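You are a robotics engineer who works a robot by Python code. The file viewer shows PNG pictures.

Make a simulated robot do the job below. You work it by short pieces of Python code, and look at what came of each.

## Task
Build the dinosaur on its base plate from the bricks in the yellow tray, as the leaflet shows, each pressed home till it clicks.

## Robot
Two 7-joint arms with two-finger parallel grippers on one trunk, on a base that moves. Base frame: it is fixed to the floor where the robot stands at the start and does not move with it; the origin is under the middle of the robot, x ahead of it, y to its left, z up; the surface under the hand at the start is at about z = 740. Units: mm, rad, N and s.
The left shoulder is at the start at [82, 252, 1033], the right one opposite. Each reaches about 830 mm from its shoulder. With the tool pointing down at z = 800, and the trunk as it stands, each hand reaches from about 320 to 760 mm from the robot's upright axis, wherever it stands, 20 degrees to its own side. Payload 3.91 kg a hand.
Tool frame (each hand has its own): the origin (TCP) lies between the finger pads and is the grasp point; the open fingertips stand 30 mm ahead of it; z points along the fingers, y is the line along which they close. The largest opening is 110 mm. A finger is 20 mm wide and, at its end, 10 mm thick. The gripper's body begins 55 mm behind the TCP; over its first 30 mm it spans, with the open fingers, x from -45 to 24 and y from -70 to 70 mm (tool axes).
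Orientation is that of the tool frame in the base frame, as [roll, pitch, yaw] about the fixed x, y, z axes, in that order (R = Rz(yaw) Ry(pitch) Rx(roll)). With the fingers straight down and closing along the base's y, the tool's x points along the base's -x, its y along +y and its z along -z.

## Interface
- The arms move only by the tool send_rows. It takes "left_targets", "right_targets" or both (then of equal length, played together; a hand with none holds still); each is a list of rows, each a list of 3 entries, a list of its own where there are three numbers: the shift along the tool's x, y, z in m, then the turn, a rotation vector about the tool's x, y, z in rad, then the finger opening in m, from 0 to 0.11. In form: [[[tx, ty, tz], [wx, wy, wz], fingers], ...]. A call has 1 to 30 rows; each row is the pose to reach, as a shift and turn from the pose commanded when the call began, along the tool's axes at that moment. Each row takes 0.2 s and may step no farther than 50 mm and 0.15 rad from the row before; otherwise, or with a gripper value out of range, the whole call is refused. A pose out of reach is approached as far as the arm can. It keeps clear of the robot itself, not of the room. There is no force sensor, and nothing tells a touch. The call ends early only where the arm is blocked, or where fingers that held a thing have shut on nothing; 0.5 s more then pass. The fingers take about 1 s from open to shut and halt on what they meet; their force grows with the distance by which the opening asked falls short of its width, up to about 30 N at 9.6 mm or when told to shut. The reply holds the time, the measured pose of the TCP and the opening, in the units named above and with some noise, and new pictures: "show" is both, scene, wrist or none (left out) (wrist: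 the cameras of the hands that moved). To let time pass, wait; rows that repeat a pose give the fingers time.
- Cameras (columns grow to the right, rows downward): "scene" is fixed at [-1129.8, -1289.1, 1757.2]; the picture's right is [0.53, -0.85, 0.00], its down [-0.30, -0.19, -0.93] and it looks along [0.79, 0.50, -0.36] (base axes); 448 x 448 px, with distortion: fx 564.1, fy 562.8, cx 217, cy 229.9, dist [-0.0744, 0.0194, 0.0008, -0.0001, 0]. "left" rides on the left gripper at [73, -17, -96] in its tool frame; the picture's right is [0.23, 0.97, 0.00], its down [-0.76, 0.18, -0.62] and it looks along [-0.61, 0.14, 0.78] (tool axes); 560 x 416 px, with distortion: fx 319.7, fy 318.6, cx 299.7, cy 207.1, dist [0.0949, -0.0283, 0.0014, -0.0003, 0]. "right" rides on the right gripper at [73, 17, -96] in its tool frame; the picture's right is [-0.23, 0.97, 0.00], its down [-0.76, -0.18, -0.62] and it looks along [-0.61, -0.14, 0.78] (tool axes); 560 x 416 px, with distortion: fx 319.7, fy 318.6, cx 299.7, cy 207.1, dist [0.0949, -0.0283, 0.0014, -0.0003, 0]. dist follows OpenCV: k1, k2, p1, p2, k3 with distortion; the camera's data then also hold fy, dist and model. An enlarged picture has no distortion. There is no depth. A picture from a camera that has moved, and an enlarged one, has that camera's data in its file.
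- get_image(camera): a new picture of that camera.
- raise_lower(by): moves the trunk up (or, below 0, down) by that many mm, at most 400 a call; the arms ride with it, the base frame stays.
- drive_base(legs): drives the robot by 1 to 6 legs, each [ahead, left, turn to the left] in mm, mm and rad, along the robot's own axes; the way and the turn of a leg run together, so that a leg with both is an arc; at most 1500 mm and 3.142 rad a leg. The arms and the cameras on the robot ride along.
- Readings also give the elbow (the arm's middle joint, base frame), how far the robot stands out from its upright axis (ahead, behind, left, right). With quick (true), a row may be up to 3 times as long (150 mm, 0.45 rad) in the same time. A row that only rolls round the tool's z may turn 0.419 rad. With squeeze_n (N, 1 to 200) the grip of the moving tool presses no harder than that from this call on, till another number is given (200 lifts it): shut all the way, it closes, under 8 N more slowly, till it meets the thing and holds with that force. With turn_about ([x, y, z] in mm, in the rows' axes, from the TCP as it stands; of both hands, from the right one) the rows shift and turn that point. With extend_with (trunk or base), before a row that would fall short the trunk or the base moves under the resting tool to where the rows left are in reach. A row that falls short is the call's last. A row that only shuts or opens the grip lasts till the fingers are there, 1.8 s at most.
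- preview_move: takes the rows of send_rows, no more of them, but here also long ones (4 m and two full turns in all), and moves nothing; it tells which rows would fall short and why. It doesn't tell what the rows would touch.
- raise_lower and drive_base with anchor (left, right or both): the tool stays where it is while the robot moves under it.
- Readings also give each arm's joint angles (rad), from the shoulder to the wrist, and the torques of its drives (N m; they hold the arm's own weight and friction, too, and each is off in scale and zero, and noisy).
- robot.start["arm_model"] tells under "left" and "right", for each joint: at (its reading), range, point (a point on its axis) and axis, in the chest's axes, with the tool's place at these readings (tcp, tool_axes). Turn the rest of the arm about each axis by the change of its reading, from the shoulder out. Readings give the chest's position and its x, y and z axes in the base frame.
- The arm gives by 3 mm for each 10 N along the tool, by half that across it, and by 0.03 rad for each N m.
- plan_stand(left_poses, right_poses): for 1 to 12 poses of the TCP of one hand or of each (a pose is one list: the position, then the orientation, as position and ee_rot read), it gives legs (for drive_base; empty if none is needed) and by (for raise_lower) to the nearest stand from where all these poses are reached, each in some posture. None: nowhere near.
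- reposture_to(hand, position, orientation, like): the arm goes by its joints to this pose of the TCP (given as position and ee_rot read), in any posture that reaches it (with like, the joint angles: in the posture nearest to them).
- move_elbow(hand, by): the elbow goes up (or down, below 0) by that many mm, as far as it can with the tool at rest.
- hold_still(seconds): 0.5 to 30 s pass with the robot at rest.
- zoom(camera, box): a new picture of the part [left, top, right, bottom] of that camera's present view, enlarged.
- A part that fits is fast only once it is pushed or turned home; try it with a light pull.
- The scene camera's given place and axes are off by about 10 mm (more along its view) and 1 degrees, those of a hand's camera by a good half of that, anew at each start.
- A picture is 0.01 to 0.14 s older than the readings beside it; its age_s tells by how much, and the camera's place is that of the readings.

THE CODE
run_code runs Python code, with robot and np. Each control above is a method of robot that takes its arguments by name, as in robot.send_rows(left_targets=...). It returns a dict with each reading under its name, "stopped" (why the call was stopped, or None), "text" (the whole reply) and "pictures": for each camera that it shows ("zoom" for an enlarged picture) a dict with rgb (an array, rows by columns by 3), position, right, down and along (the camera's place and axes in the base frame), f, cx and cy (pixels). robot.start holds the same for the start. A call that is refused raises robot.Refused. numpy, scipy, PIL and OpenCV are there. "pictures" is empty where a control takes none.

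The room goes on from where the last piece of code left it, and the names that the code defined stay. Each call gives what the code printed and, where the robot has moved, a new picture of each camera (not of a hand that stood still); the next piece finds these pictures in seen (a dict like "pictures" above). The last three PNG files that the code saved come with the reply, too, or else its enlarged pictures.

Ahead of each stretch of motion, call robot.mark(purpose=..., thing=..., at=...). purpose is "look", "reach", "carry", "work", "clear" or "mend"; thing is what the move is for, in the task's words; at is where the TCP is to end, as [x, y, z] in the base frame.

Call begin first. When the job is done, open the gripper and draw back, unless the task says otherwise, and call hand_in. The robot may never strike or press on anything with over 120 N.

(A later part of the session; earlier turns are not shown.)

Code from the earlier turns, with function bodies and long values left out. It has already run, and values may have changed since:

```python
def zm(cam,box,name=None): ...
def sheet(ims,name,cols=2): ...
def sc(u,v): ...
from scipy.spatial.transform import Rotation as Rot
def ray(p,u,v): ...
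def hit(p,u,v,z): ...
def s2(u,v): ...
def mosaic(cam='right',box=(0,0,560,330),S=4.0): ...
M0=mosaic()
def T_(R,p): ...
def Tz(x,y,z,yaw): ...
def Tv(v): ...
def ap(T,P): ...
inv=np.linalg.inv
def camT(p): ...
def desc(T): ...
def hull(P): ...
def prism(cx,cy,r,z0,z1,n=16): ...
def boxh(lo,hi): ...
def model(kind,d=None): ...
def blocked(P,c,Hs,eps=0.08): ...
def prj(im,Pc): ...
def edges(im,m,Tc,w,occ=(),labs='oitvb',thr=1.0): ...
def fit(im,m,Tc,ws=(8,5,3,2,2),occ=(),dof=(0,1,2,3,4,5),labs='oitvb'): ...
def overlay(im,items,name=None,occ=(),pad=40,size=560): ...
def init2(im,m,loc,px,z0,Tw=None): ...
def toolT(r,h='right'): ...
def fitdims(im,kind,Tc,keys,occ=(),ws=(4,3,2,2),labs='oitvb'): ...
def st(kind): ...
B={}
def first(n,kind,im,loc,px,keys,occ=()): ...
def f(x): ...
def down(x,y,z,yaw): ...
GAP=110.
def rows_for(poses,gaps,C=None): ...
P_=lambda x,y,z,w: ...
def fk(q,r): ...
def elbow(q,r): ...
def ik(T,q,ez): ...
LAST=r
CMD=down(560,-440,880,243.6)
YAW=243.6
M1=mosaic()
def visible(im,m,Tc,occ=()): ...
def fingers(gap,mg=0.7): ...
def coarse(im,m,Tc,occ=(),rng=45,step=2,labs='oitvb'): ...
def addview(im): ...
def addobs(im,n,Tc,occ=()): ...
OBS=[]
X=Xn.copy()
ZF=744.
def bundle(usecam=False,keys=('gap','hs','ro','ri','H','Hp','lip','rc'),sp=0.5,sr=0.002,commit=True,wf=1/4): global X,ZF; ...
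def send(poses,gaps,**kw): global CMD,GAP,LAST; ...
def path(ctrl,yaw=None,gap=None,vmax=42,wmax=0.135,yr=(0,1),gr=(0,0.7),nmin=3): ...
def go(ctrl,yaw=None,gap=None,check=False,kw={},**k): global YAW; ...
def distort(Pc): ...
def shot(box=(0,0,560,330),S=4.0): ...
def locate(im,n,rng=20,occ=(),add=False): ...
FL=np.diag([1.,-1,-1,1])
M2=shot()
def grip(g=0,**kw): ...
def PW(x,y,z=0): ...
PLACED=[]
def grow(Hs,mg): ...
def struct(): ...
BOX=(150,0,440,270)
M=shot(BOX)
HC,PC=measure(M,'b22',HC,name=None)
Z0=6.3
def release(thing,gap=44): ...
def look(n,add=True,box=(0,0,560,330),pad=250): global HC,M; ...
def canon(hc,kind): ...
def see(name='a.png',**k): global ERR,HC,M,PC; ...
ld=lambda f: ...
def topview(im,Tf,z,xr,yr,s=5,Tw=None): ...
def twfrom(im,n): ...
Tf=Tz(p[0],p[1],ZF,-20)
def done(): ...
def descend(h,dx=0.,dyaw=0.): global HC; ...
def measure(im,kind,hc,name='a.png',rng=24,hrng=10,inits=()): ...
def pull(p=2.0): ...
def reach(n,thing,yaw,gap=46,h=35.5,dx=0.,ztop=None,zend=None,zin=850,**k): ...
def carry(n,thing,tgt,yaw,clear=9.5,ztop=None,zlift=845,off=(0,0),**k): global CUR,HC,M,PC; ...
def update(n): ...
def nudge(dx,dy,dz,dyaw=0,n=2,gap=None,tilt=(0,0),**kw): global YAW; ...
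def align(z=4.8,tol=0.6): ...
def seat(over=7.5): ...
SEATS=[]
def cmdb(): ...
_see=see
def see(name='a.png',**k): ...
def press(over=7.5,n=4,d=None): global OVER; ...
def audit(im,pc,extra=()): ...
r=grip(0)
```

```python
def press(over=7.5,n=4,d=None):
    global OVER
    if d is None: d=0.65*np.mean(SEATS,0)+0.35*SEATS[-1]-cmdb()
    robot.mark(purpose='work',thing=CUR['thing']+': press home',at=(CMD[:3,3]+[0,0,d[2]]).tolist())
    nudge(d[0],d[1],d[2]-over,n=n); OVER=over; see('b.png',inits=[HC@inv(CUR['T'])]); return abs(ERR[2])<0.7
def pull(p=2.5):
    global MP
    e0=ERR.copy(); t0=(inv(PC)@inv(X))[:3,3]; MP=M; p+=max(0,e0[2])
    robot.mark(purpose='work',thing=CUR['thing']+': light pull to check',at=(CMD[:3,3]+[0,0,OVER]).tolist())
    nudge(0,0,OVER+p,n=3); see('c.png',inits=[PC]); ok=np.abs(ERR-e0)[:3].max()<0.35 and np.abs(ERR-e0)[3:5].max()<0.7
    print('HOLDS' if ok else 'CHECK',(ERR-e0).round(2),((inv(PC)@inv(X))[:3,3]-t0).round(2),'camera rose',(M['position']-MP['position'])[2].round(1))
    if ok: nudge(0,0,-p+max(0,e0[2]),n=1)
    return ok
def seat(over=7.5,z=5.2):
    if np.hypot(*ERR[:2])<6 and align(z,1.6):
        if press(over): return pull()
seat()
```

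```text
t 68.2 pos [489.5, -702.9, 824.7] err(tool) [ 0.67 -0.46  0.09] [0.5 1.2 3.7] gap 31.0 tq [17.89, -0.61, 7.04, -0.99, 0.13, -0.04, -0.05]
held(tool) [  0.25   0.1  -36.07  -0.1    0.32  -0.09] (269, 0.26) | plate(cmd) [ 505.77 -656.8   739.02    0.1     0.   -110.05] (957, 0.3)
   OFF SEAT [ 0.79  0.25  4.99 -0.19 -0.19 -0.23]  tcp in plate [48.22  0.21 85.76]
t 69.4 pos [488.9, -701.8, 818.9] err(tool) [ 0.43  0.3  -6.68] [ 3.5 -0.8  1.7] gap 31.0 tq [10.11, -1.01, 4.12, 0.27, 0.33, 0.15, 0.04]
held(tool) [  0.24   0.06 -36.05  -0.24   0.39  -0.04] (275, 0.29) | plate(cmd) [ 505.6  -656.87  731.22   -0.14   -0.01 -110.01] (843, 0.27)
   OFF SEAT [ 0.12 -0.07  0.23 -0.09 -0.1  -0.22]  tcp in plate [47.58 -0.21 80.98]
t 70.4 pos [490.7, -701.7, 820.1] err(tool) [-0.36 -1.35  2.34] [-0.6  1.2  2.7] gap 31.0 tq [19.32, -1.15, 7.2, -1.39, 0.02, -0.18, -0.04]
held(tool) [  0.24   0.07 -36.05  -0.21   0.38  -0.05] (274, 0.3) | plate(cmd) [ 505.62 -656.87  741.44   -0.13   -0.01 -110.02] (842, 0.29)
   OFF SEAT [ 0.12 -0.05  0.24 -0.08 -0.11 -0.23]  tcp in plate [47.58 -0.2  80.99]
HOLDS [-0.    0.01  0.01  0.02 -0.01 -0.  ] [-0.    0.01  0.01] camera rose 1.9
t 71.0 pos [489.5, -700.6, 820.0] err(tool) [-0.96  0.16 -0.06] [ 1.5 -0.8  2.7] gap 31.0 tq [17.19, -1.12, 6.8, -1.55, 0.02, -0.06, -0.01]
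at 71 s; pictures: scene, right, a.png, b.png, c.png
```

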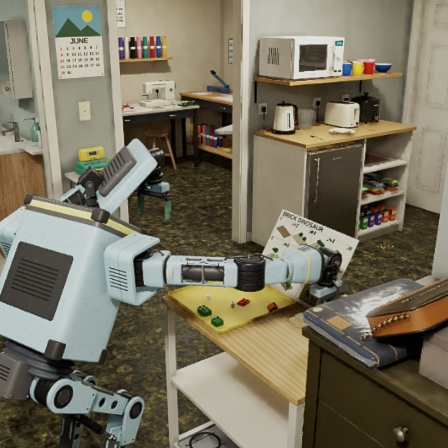

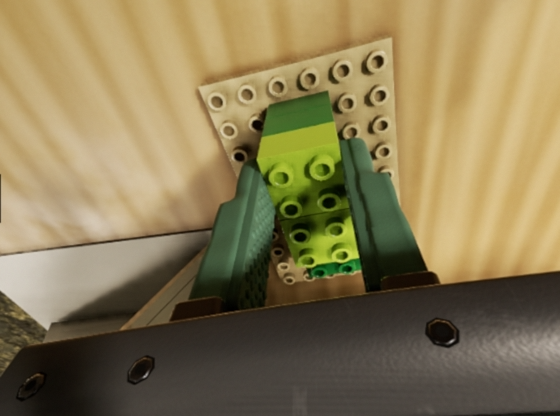

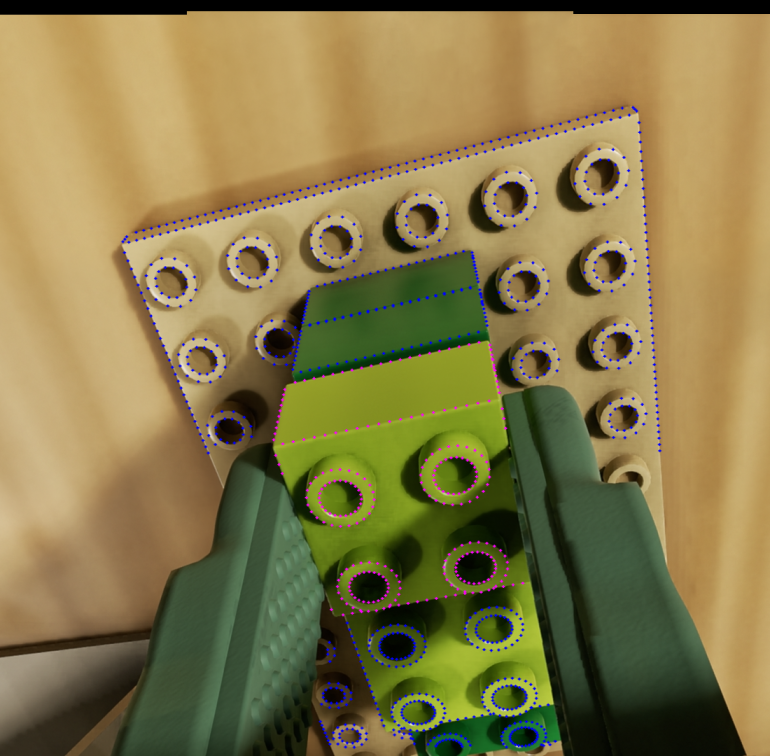

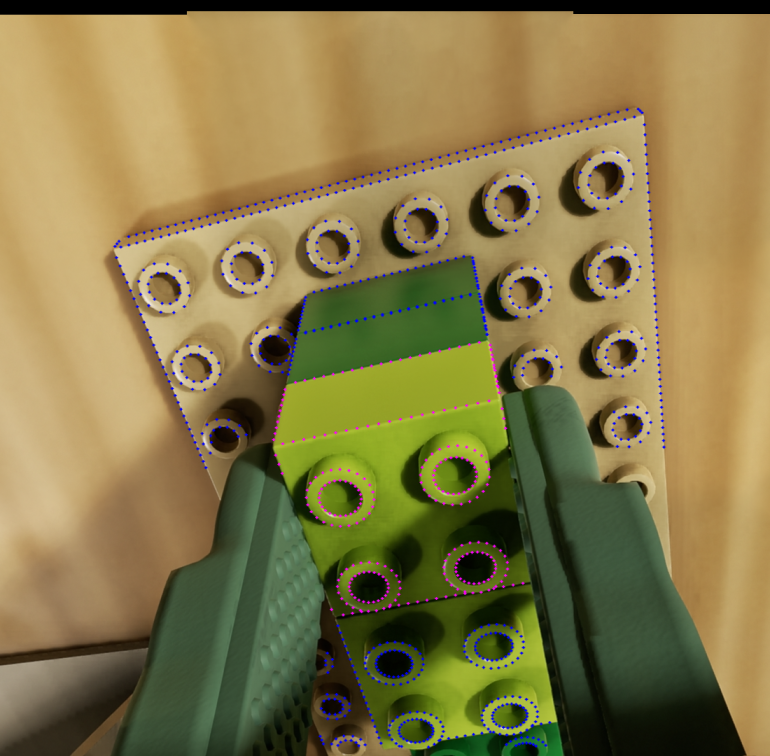

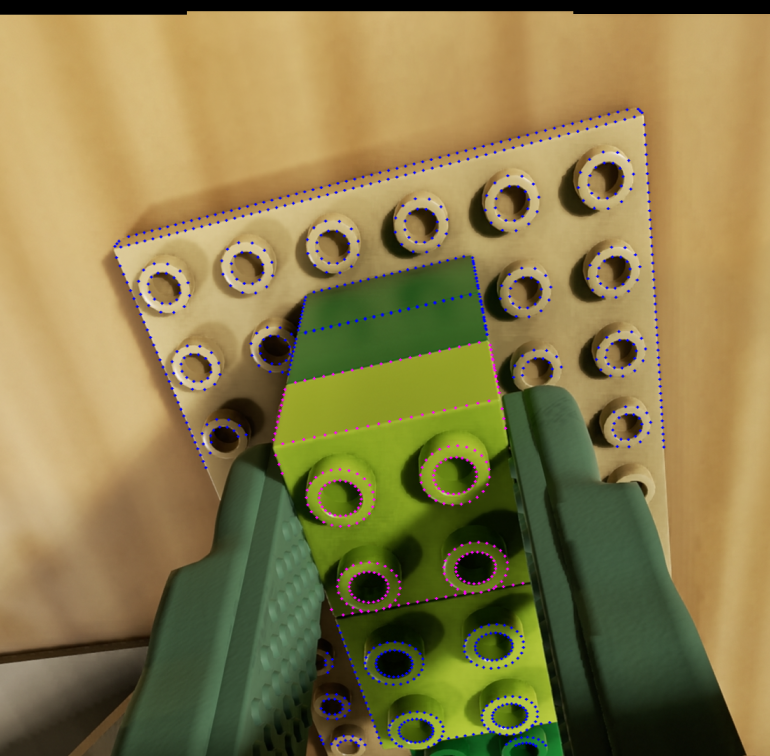

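```python
done(); SEATS.clear()
release('second lime 2x2 brick',46)
reach('gs','green slope brick (tail)',252.7,dx=8,h=34.5)
look('gs')
```

```text
plate by command [ 505.62 -656.87  738.94   -0.13   -0.01 -110.02]
t 71.5 pos [489.4, -700.7, 820.1] err(tool) [-0.83  0.21 -0.16] [ 4.6 -0.8 -0.3] gap 45.6 tq [18.15, -1.46, 6.99, -1.43, 0.05, -0.2, -0.02]
t 75.7 pos [620.5, -277.0, 777.9] err(tool) [ 0.43  1.1  -0.18] [ 1.6  1.  -2.7] gap 45.6 tq [28.74, -0.4, 8.84, -1.08, 0.0, -0.09, 0.05]
gs world [ 618.12 -284.79  743.72    0.13   -0.17   72.8 ] tool [  8.11  -0.04 -34.19   0.22  -0.23 179.94] (251, 0.33)
at 76 s; pictures: scene, right, a.png
```

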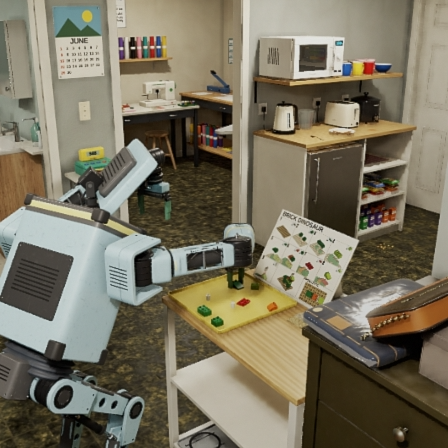

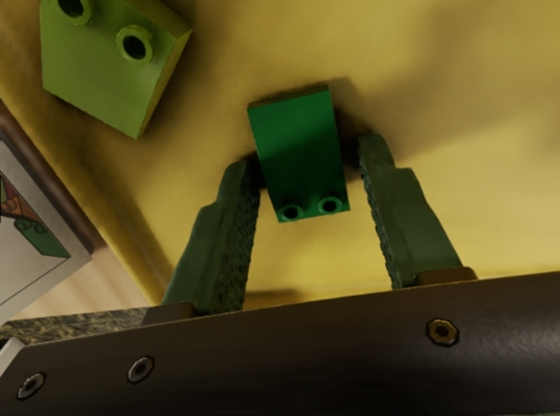

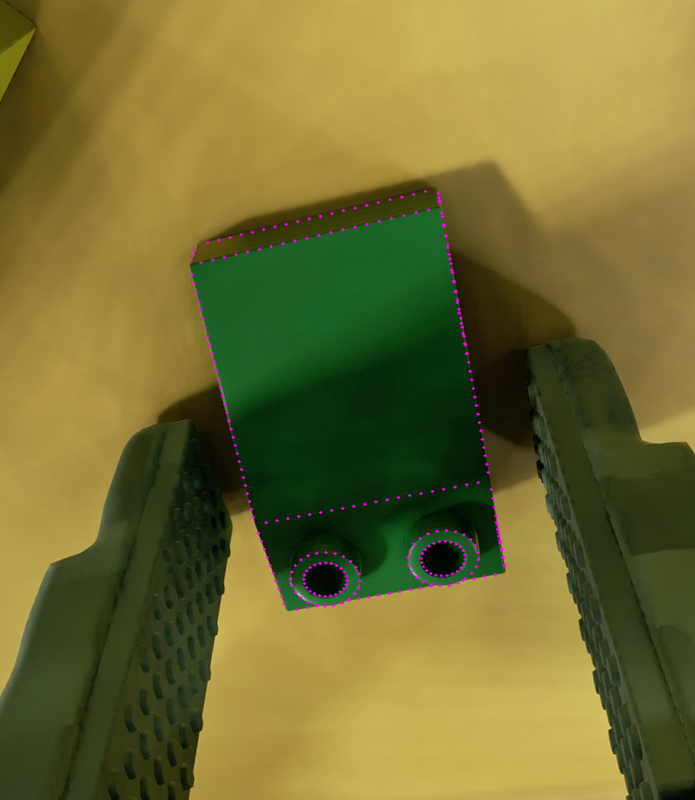

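```python
r=grip(0)
if 29<r['right_finger_gap']<33:
    carry('gs','green slope brick (tail)',(-24,0,Z0+38.4,0),70.0,zlift=860,clear=22,ztop=885,off=(-4,0),yr=(0.07,0.89),wmax=0.149)
    print(LAST['right_joint angles'])
```

```text
t 76.5 pos [621.2, -276.9, 778.7] err(tool) [ 0.12  0.46 -0.98] [ 1.6  1.  -2.7] gap 30.7 tq [28.73, -0.01, 8.68, -0.95, 0.04, -0.12, 0.02]
Traceback (most recent call last):
  File "code40", line 4, in <module>
    carry('gs','green slope brick (tail)',(-24,0,Z0+38.4,0),70.0,zlift=860,clear=22,ztop=885,off=(-4,0),yr=(0.07,0.89),wmax=0.149)
    ~~~~~^^^^^^^^^^^^^^^^^^^^^^^^^^^^^^^^^^^^^^^^^^^^^^^^^^^^^^^^^^^^^^^^^^^^^^^^^^^^^^^^^^^^^^^^^^^^^^^^^^^^^^^^^^^^^^^^^^^^^^^^^
  File "code32", line 14, in carry
    go([(c[0],c[1],c[2]+25),(c[0],c[1],zlift),(p[0],p[1],ztop),(p[0],p[1],p[2]+clear+20),(p[0],p[1],p[2]+clear)],yaw,check=True,**{**dict(yr=(0.2,0.85),vmax=38),**k})
    ~~^^^^^^^^^^^^^^^^^^^^^^^^^^^^^^^^^^^^^^^^^^^^^^^^^^^^^^^^^^^^^^^^^^^^^^^^^^^^^^^^^^^^^^^^^^^^^^^^^^^^^^^^^^^^^^^^^^^^^^^^^^^^^^^^^^^^^^^^^^^^^^^^^^^^^^^^^^^^^^^^
  File "code14", line 29, in go
    t=robot.preview_move(right_targets=rows_for(poses,gaps))['text']; assert 'every row is in reach' in t,t
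                                                                             ^^^^^^^^^^^^^^^^^^^^^^^^^^^^
AssertionError: right hand would fall short: row 26, 27, 28, 29, 30 (row 26: joint 7 at its end (1 is at the shoulder); short by 3.0 mm and 1.518 rad; another posture of the arm reaches the last pose; with extend_with the robot looks for a place from which the rows are in reach)
at 77 s; pictures: scene, right
```

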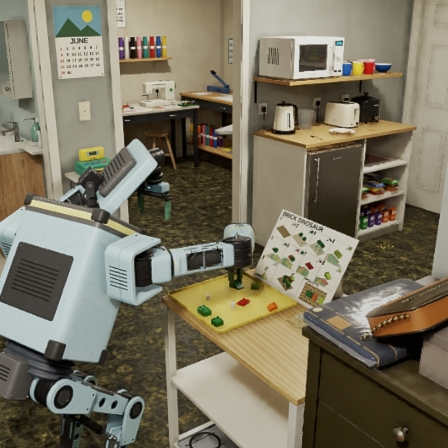

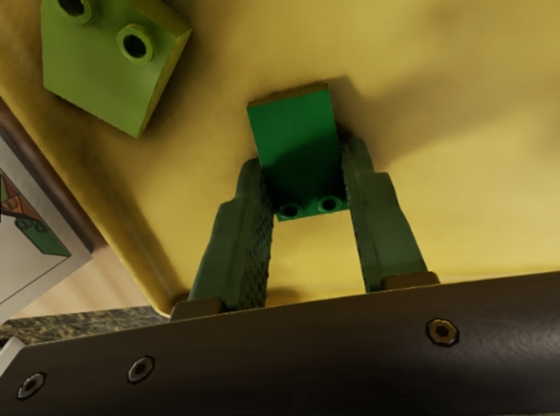

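```python
def rows_for(poses,gaps,C=None):
    Ci=inv(CMD if C is None else C); o=[]; prev=np.zeros(3)
    for T,g in zip(poses,gaps):
        d=Ci@T; w=Rot.from_matrix(d[:3,:3]).as_rotvec(); a=np.linalg.norm(w)
        if a>1e-6:
            w2=w*(a-2*np.pi)/a
            if np.linalg.norm(w2-prev)<np.linalg.norm(w-prev): w=w2
        prev=w; o.append([(d[:3,3]/1000).tolist(),w.tolist(),float(g)/1000])
    return o
print(LAST['right_joint angles'])
carry('gs','green slope brick (tail)',(-24,0,Z0+38.4,0),70.0,zlift=860,clear=22,ztop=885,off=(-4,0),yr=(0.07,0.89),wmax=0.149)
print(LAST['right_joint angles'])
```

```text
[2.152, 0.663, -1.758, 1.311, 1.611, -1.382, -0.627]
t 83.0 pos [512.6, -638.2, 838.7] err(tool) [ 0.05 -0.14  0.79] [2.6 0.  1.7] gap 30.7 tq [19.36, -2.33, 8.11, -0.98, 0.09, -0.07, 0.01]
held(tool) [   8.5    -0.1   -34.49    0.65   -0.53 -179.98] (207, 0.37) | plate(cmd) [ 506.17 -656.85  738.61    0.31    0.03 -109.93] (970, 0.38)
   OFF SEAT [-4.21  0.29 21.68  0.34 -0.56 -0.04]  tcp in plate [-19.73   0.37 100.87]
[2.292, 1.244, -1.784, 1.082, 1.651, -1.511, 1.752]
at 83 s; pictures: scene, right, a.png
```

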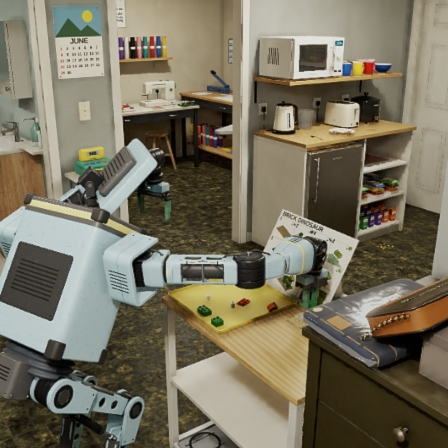

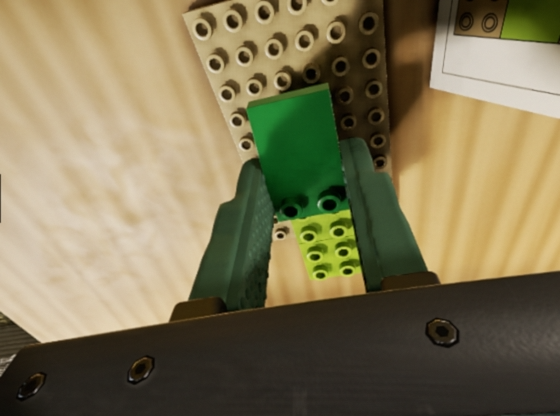

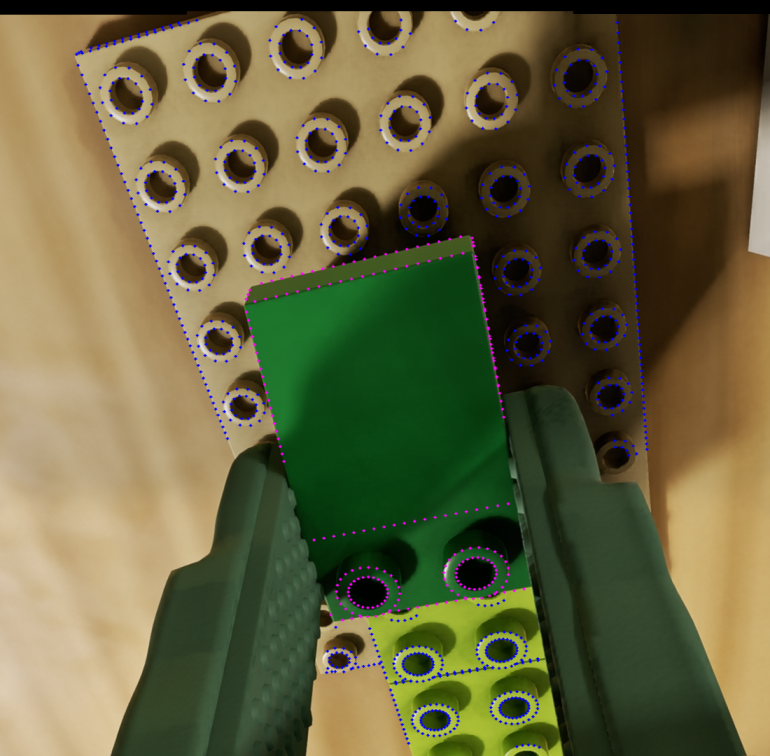

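```python
def nudge(dx,dy,dz,dyaw=0,n=2,gap=None,tilt=(0,0),lin=False,**kw):
    global YAW
    Rp=B['plate']['T'][:3,:3]; poses=[]; piv=(CMD@X@HC)[:3,3]; Rm=Rot.from_rotvec(Rp@np.radians([tilt[0],tilt[1],dyaw])).as_matrix()
    for i in range(1,n+1):
        k=i/n if lin else 1; T=T_(Rm,piv-Rm@piv)@CMD; T[:3,3]+=Rp@[dx*k,dy*k,dz*i/n]; poses.append(T)
    YAW+=dyaw
    return send(poses,[GAP if gap is None else gap]*n,**kw)
def align(z=4.8,tol=0.6,tg=0.7):
    cyl=CUR['kind']=='cyl'; tl=[0 if cyl or abs(e)<0.4 else -tg*e for e in ERR[3:5]]; dz=min(0,z-ERR[2])
    nudge(-ERR[0],-ERR[1],dz,0 if cyl else -ERR[5],tilt=tl,n=3 if dz<-9 else 2,lin=True); see(); return np.hypot(*ERR[:2])<tol
seat(8)
```

```text
t 84.2 pos [510.9, -643.0, 823.3] err(tool) [-0.6   0.19 -0.35] [-3.6  0.2  2.5] gap 30.7 tq [18.92, -2.39, 7.98, -1.25, 0.08, -0.17, 0.01]
held(tool) [   8.56   -0.1   -34.4     0.62   -0.39 -179.99] (211, 0.37) | plate(cmd) [ 505.17 -656.87  738.21   -0.01   -0.05 -109.87] (905, 0.35)
   OFF SEAT [-0.35  0.58  5.72  0.63  0.05 -0.08]  tcp in plate [-15.52   0.46  84.76]
t 85.1 pos [511.5, -642.8, 818.0] err(tool) [ 0.1   1.08 -8.62] [-8.6 -3.8  4.5] gap 30.7 tq [7.0, -3.34, 3.42, 0.24, 0.7, -0.02, 0.08]
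held(tool) [   8.5    -0.11  -34.43    0.62   -0.58 -179.97] (206, 0.39) | plate(cmd) [ 504.79 -656.66  729.99   -0.25    0.19 -109.94] (854, 0.36)
   OFF SEAT [-0.16  0.43  0.24  0.87 -0.38  0.02]  tcp in plate [-15.54   0.16  79.33]
t 86.0 pos [511.4, -642.6, 819.1] err(tool) [0.19 0.91 1.01] [-2.6  1.2  3.5] gap 30.7 tq [18.83, -1.95, 8.34, -1.34, 0.1, -0.17, -0.02]
held(tool) [   8.5    -0.1   -34.44    0.63   -0.61 -179.97] (210, 0.39) | plate(cmd) [ 504.92 -656.73  740.76   -0.07    0.15 -109.95] (851, 0.34)
   OFF SEAT [-0.14  0.41  0.21  0.69 -0.37  0.03]  tcp in plate [-15.5    0.27  79.31]
HOLDS [ 0.02 -0.02 -0.03 -0.17  0.01  0.  ] [ 0.03  0.1  -0.03] camera rose 1.9
t 86.5 pos [512.5, -642.3, 817.7] err(tool) [ 0.86  1.85 -0.08] [-2.6  0.2  3.5] gap 30.7 tq [17.2, -2.07, 7.56, -1.32, 0.11, -0.06, -0.01]
at 87 s; pictures: scene, right, a.png, b.png, c.png
```

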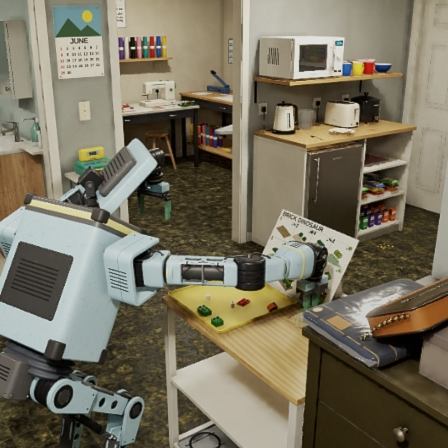

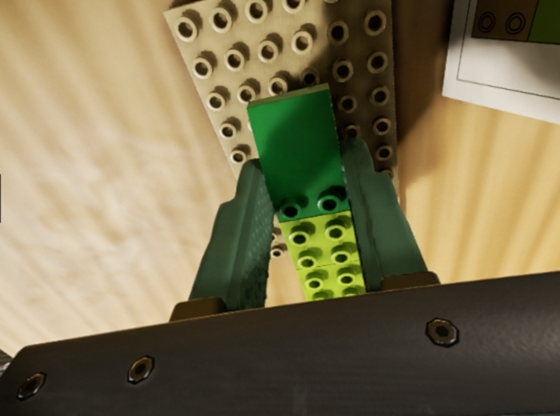

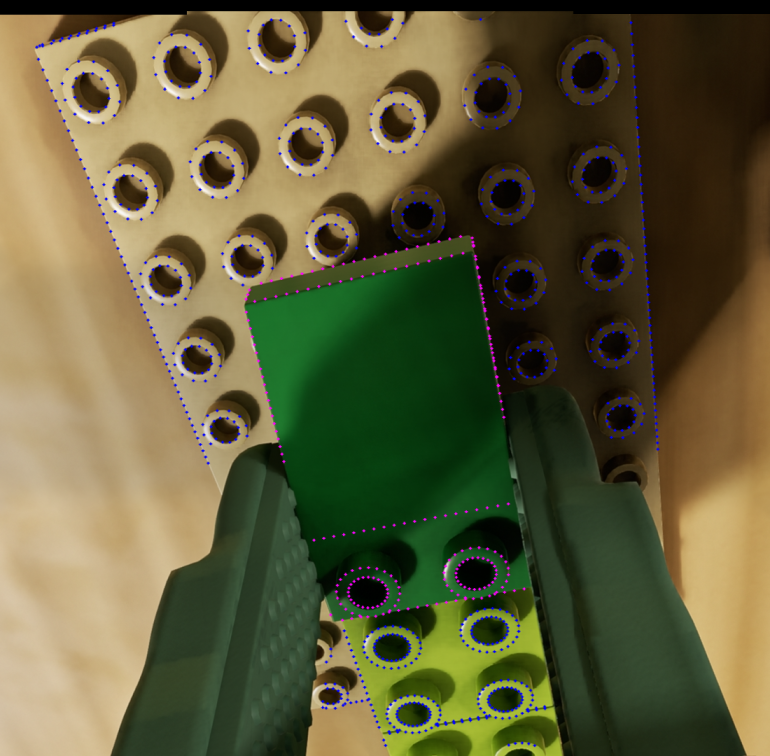

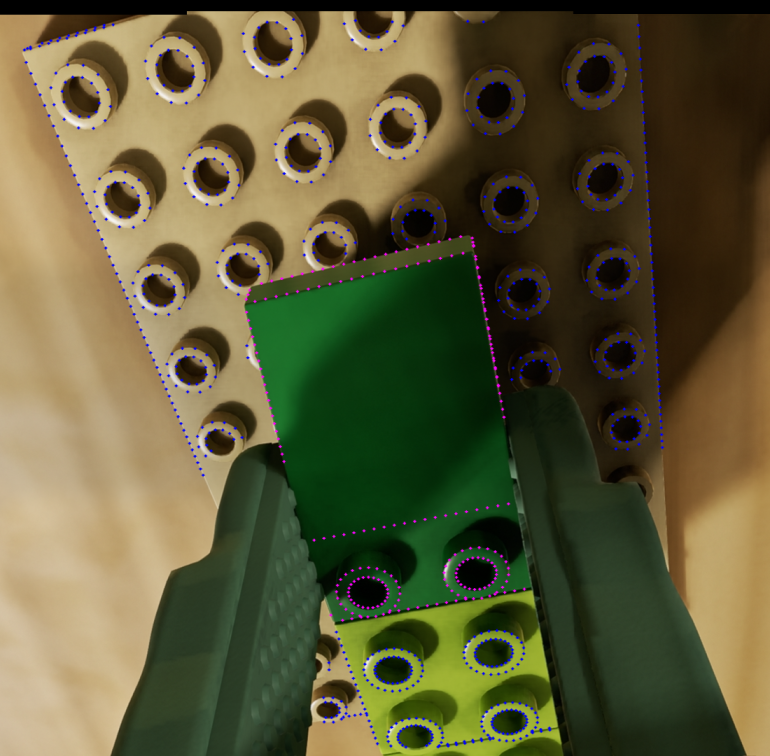

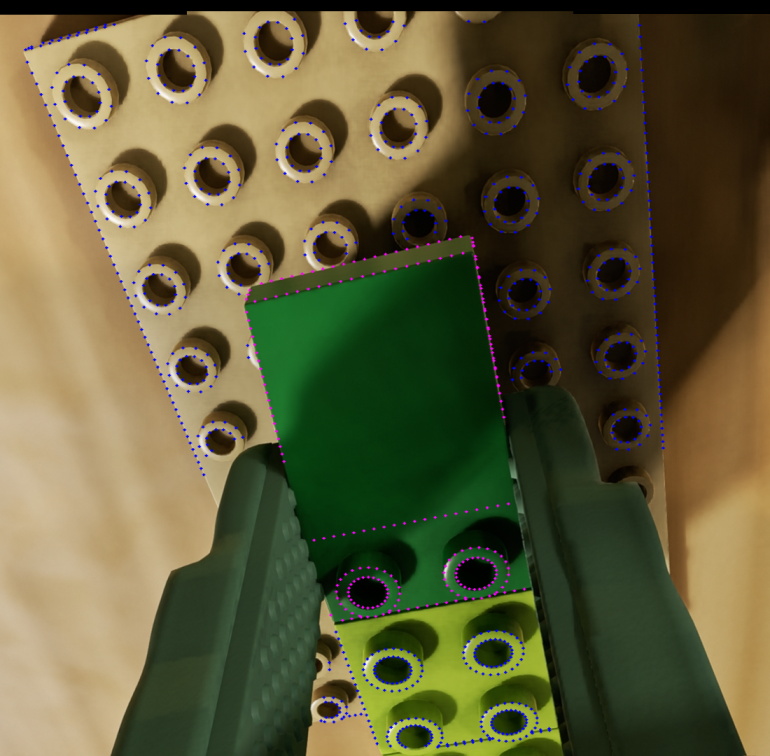

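```python
done(); SEATS.clear()
release('green slope brick (tail)',44)
reach('or','orange slope brick',134.5,gap=44,dx=2,h=42,zend=ZF+58,ztop=862,zin=845,yr=(0.25,0.85))
look('or'); M5=M
Tw=B['or']['T']@inv(HC)
o=[o for o in OBS if o['vi']==0 and o['n']=='or'][0]
sheet([topview(im,B['or']['T'],10,(-50,60),(-50,30),6,T) for im,T in ((M5,twfrom(M5,'or')),(M0,twfrom(M0,'or')))]+[topview(im,Tf,10,(40,120),(-45,35),6,twfrom(im,n)) for im,n in ((M5,'or'),(M0,'or'),(M1,'g2'),(M2,'g2'))],'b.png')
print([ap(inv(Tf),twfrom(im,n)[:3,3]) for im,n in ((M5,'or'),(M0,'or'),(M1,'g2'),(M2,'g2'))])
```

```text
plate by command [ 504.92 -656.73  738.26   -0.07    0.15 -109.95]
t 87.1 pos [511.0, -642.1, 816.1] err(tool) [0.52 0.37 1.51] [-0.6  0.2  3.5] gap 43.8 tq [18.62, -1.05, 8.12, -0.87, 0.07, -0.08, 0.01]
t 90.7 pos [530.3, -488.5, 800.1] err(tool) [-0.36 -0.84  1.12] [ 3.6 -5.   5.5] gap 43.8 tq [19.91, -1.64, 9.36, -1.01, 0.06, -0.08, 0.06]
or world [ 528.61 -488.1   742.88   -0.16   -0.17  -45.5 ] tool [   1.75    0.73  -57.21    0.05    0.11 -179.69] (271, 0.38)
[array([-57.505,  45.421, 146.667]), array([-203.562,   -1.033,  336.717]), array([ -9.915, -16.991, 227.84 ]), array([ -6.754, -16.816, 127.901])]
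at 91 s; pictures: scene, right, a.png, b.png
```

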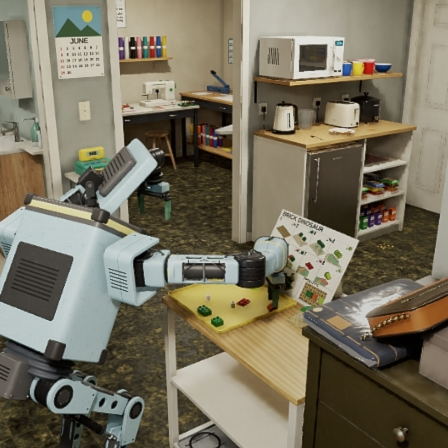

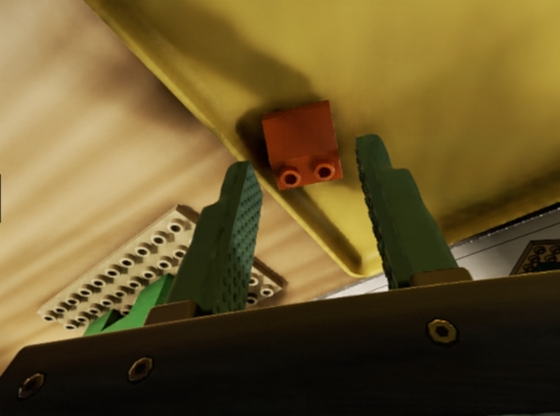

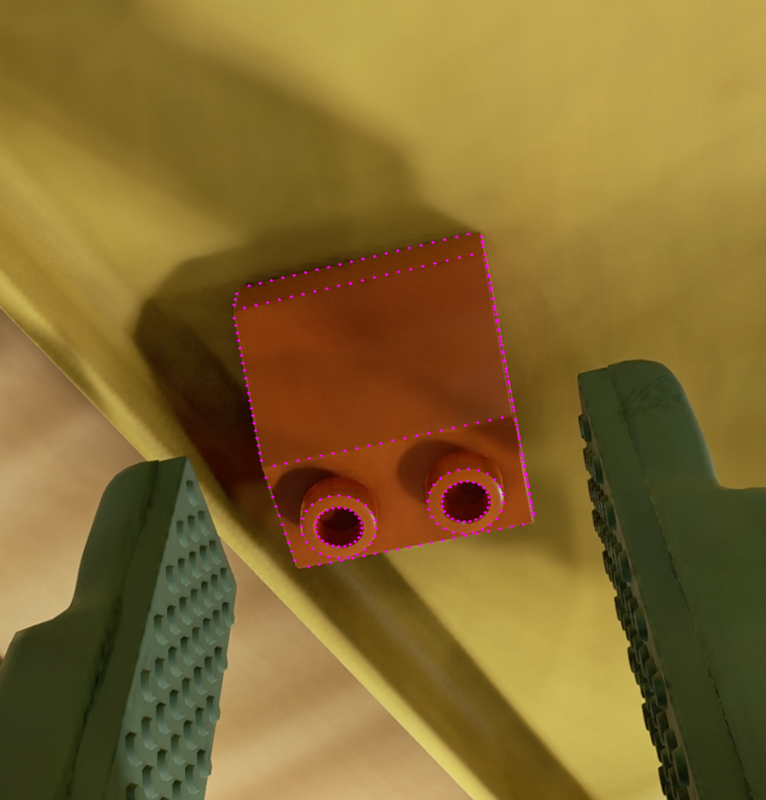

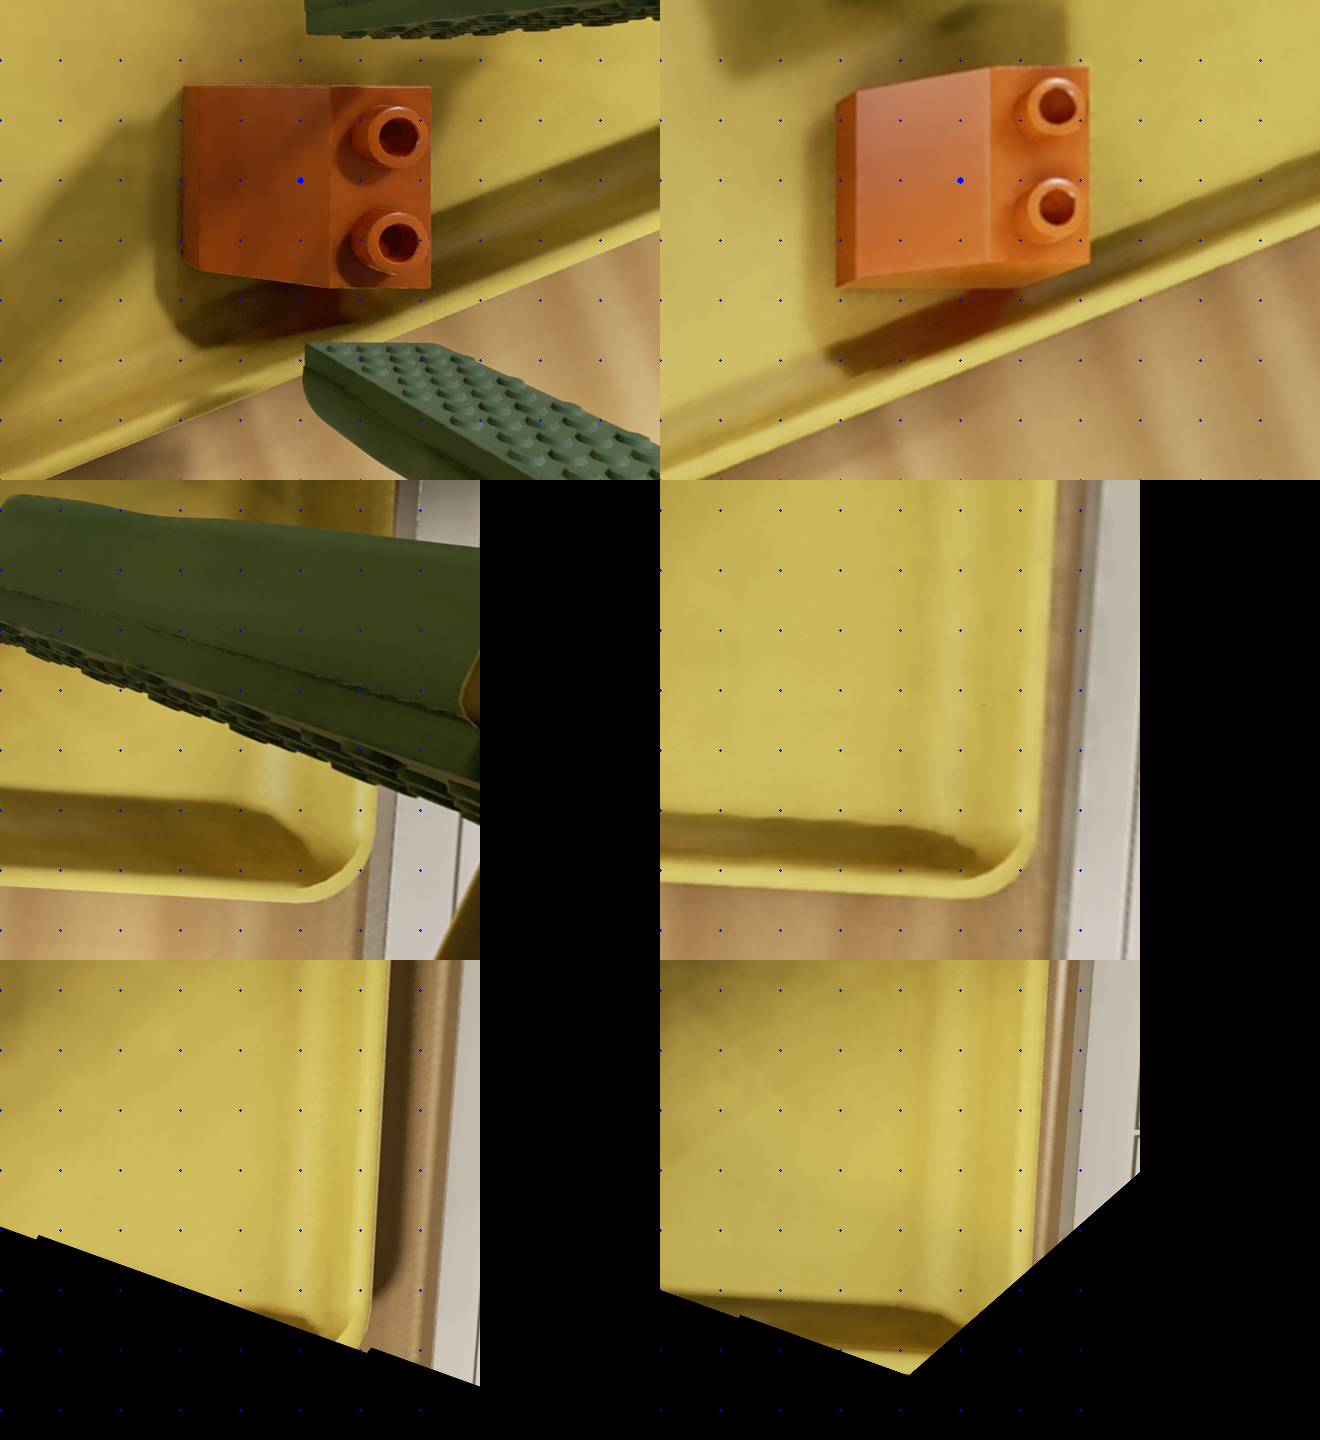

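```python
descend(42.3,dx=3,dyaw=0.2)
M=shot(BOX); HC=locate(M,'or'); h=desc(FL@X@HC)
if -43.6<h[2]<-40.5:
    r=grip(0); M=shot(BOX); HC=locate(M,'or'); overlay(M,[(model('s22'),HC)],'a.png',M['occ'],pad=250,size=800)
```

```text
t 91.7 pos [530.8, -487.4, 787.0] err(tool) [ 1.32  0.7  -0.7 ] [ 5.6 -3.  -2. ] gap 43.9 tq [16.39, -1.55, 7.32, -0.75, 0.11, 0.17, 0.06]
or world [ 528.25 -486.69  742.34   -0.35    0.08  -45.48] tool [  2.43   1.06 -44.66  -0.03   0.25 179.71] (250, 0.36)
at 92 s; pictures: scene, right, 588_zoom.png, 589_zoom.png, 590_zoom.png
```

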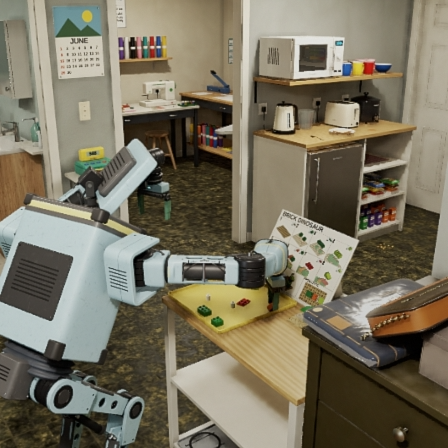

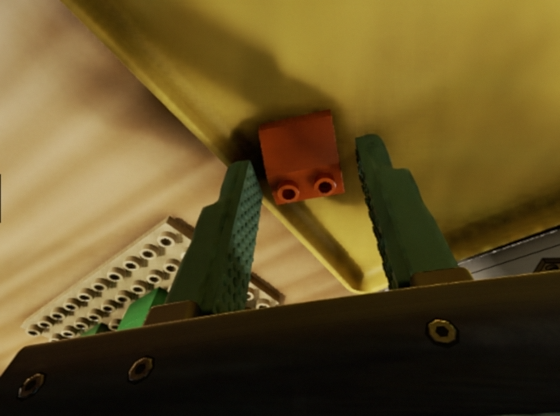

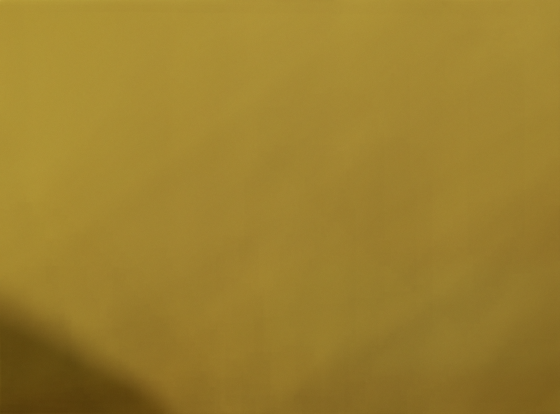

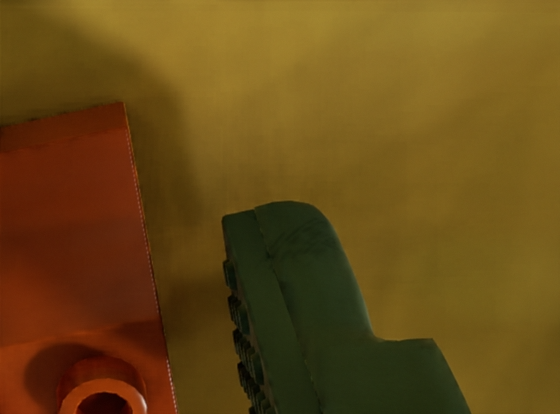

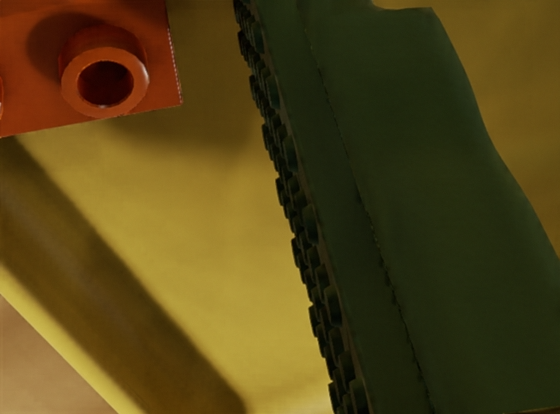

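```python
a=zm('scene',[260,292,284,316])['rgb']; b=zm('right',[200,130,310,212])['rgb']
g=lambda o:(255*(o/255.)**.6).astype(np.uint8)
sheet([g(a),g(b)],'a.png')
```

```text
at 92 s; pictures: a.png
```

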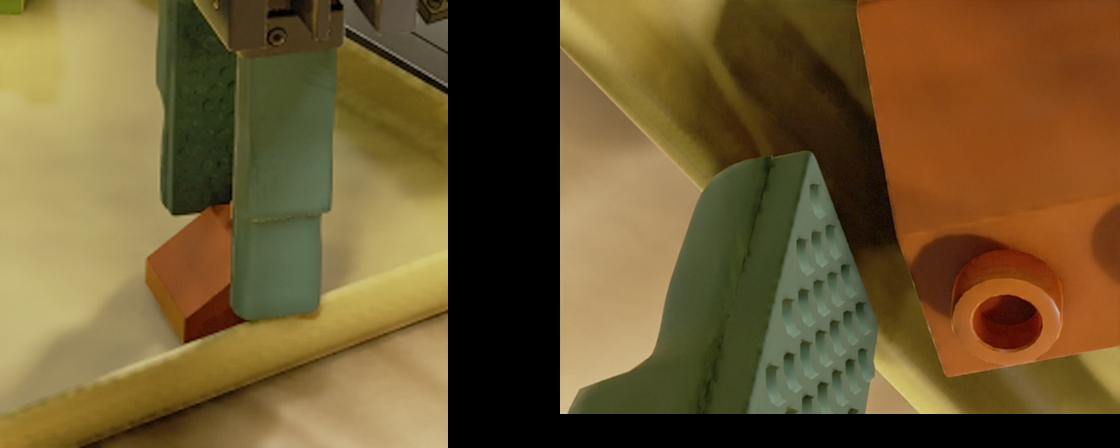

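```python
T=CMD.copy(); T[2,3]+=2.6; T=T@Tv([-1.0,-0.6,0,0,0,0])
send([T],[GAP])
r=grip(0); M=shot(BOX); HC=locate(M,'or'); overlay(M,[(model('s22'),HC)],'a.png',M['occ'],pad=250,size=800)
```

```text
t 92.2 pos [531.2, -489.2, 787.0] err(tool) [0.76 0.32 1.9 ] [ 7.6 -3.  -1. ] gap 43.8 tq [19.35, -0.06, 9.15, -0.81, 0.03, -0.06, -0.01]
t 93.0 pos [530.9, -489.5, 787.1] err(tool) [ 0.76 -0.11  1.8 ] [ 5.6 -3.  -1. ] gap 30.7 tq [20.55, -0.87, 8.99, -0.75, 0.05, -0.12, 0.03]
or world [ 528.46 -487.56  742.56   -0.28    0.06  -45.46] tool [  3.23   0.12 -44.53   0.04   0.23 179.78] (198, 0.39)
at 93 s; pictures: scene, right, a.png
```

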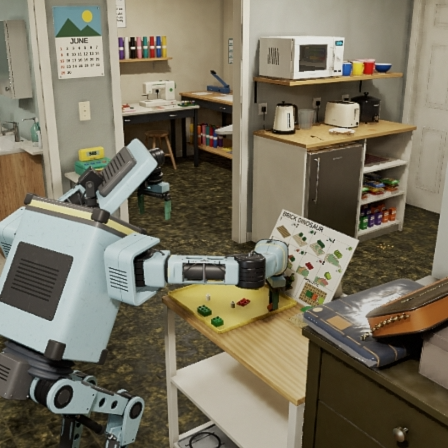

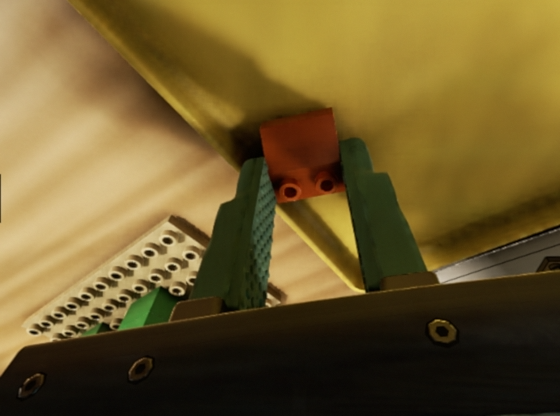

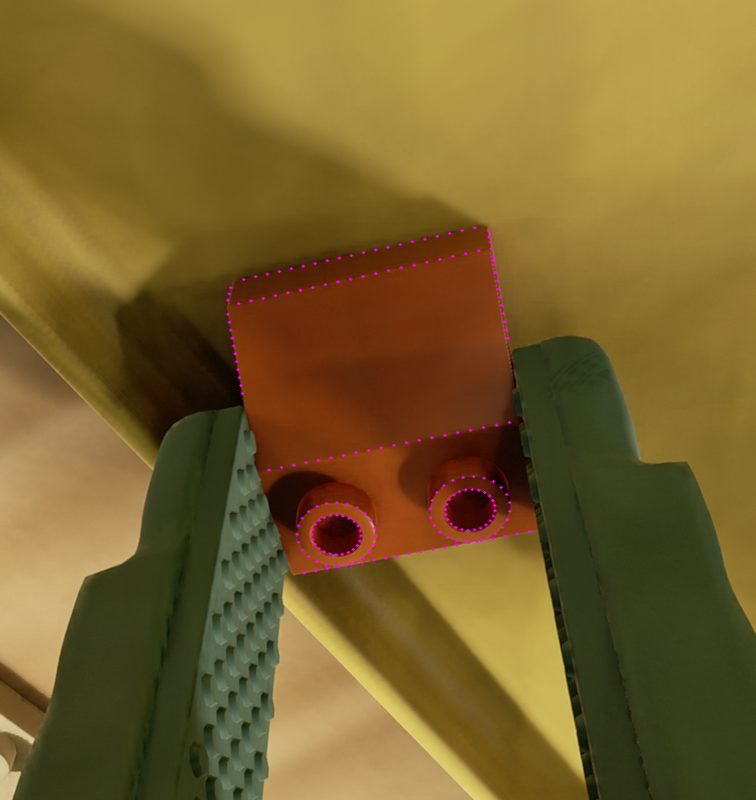

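```python
carry('or','orange slope brick',(16,0,Z0+57.6,0),70.1,zlift=880,ztop=892,yr=(0.25,0.8),vmax=32)
```

```text
t 96.9 pos [498.7, -673.2, 856.0] err(tool) [ 1.63 -0.53  0.53] [-4.6 -2.   2.5] gap 30.7 tq [17.88, -4.44, 7.8, -1.39, 0.1, -0.11, 0.0]
held(tool) [   3.25   -0.16  -44.43    0.95    0.05 -179.93] (206, 0.29) | plate(cmd) [ 506.5  -656.65  739.34   -0.16    0.14 -110.19] (869, 0.45)
   OFF SEAT [ 0.41 -1.14  8.9   1.11 -0.09  0.36]  tcp in plate [ 19.56  -1.41 117.23]
at 97 s; pictures: scene, right, a.png
```

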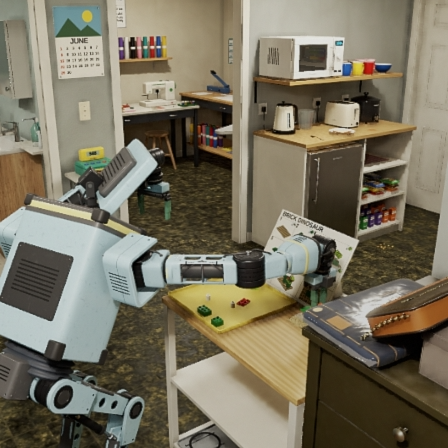

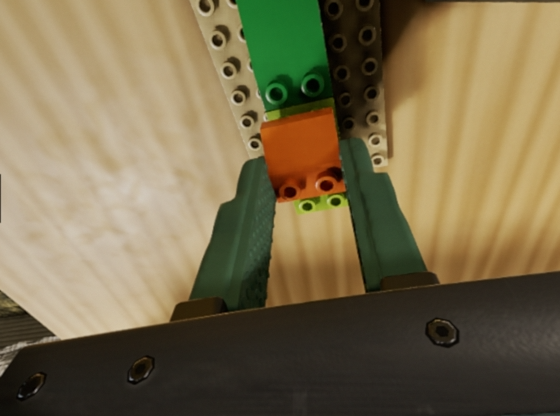

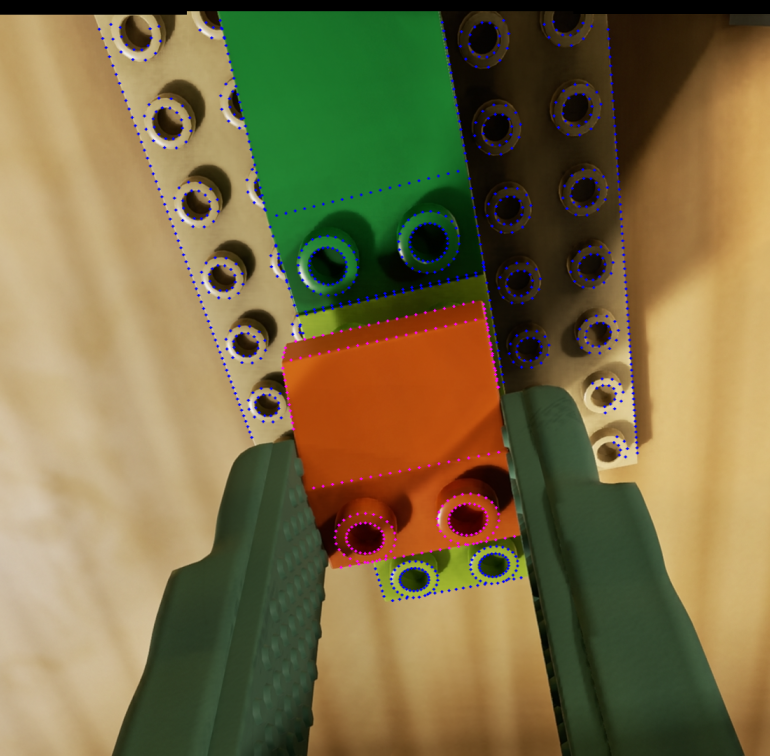

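```python
seat(7.5)
```

```text
t 97.6 pos [500.0, -674.8, 851.0] err(tool) [ 0.15 -0.46  1.84] [3.  1.1 2.2] gap 30.7 tq [18.13, -4.05, 7.61, -0.97, 0.12, -0.04, 0.06]
held(tool) [   3.25   -0.33  -44.51    1.62    0.2  -179.41] (206, 0.34) | plate(cmd) [ 506.32 -656.97  739.23    0.2    -0.07 -110.06] (912, 0.45)
   OFF SEAT [-0.09  0.64  5.17  0.64  0.28  0.39]  tcp in plate [ 19.22   1.06 113.57]
t 98.6 pos [500.2, -674.7, 846.4] err(tool) [ 0.37  0.07 -6.23] [-6.   1.   0.2] gap 30.7 tq [9.75, -2.64, 4.28, -0.19, 0.25, -0.03, 0.06]
held(tool) [  3.53  -0.16 -44.22   0.82   0.42 179.91] (203, 0.38) | plate(cmd) [ 505.48 -656.79  731.64   -0.41   -0.   -110.23] (892, 0.52)
   OFF SEAT [-0.52  0.18  0.42  0.45  0.42 -0.13]  tcp in plate [ 19.01   0.31 108.54]
t 99.6 pos [500.9, -673.7, 850.2] err(tool) [1.55 0.47 0.39] [-0.   0.   1.2] gap 30.7 tq [20.05, -3.76, 7.65, -1.12, 0.05, -0.1, 0.03]
held(tool) [  3.56  -0.19 -44.19   0.93   0.48 180.  ] (203, 0.4) | plate(cmd) [ 505.75 -656.82  742.11   -0.32    0.   -110.23] (859, 0.39)
   OFF SEAT [-0.49  0.06  0.41  0.48  0.48 -0.03]  tcp in plate [ 19.06   0.22 108.5 ]
HOLDS [ 0.03 -0.12 -0.02  0.02  0.05  0.09] [ 0.06 -0.09 -0.04] camera rose 1.9
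t 100.2 pos [499.8, -674.4, 848.0] err(tool) [ 0.52 -0.33  0.1 ] [-0.   0.   1.2] gap 30.7 tq [18.71, -3.51, 7.57, -1.12, 0.08, -0.05, -0.01]
at 100 s; pictures: scene, right, a.png, b.png, c.png
```

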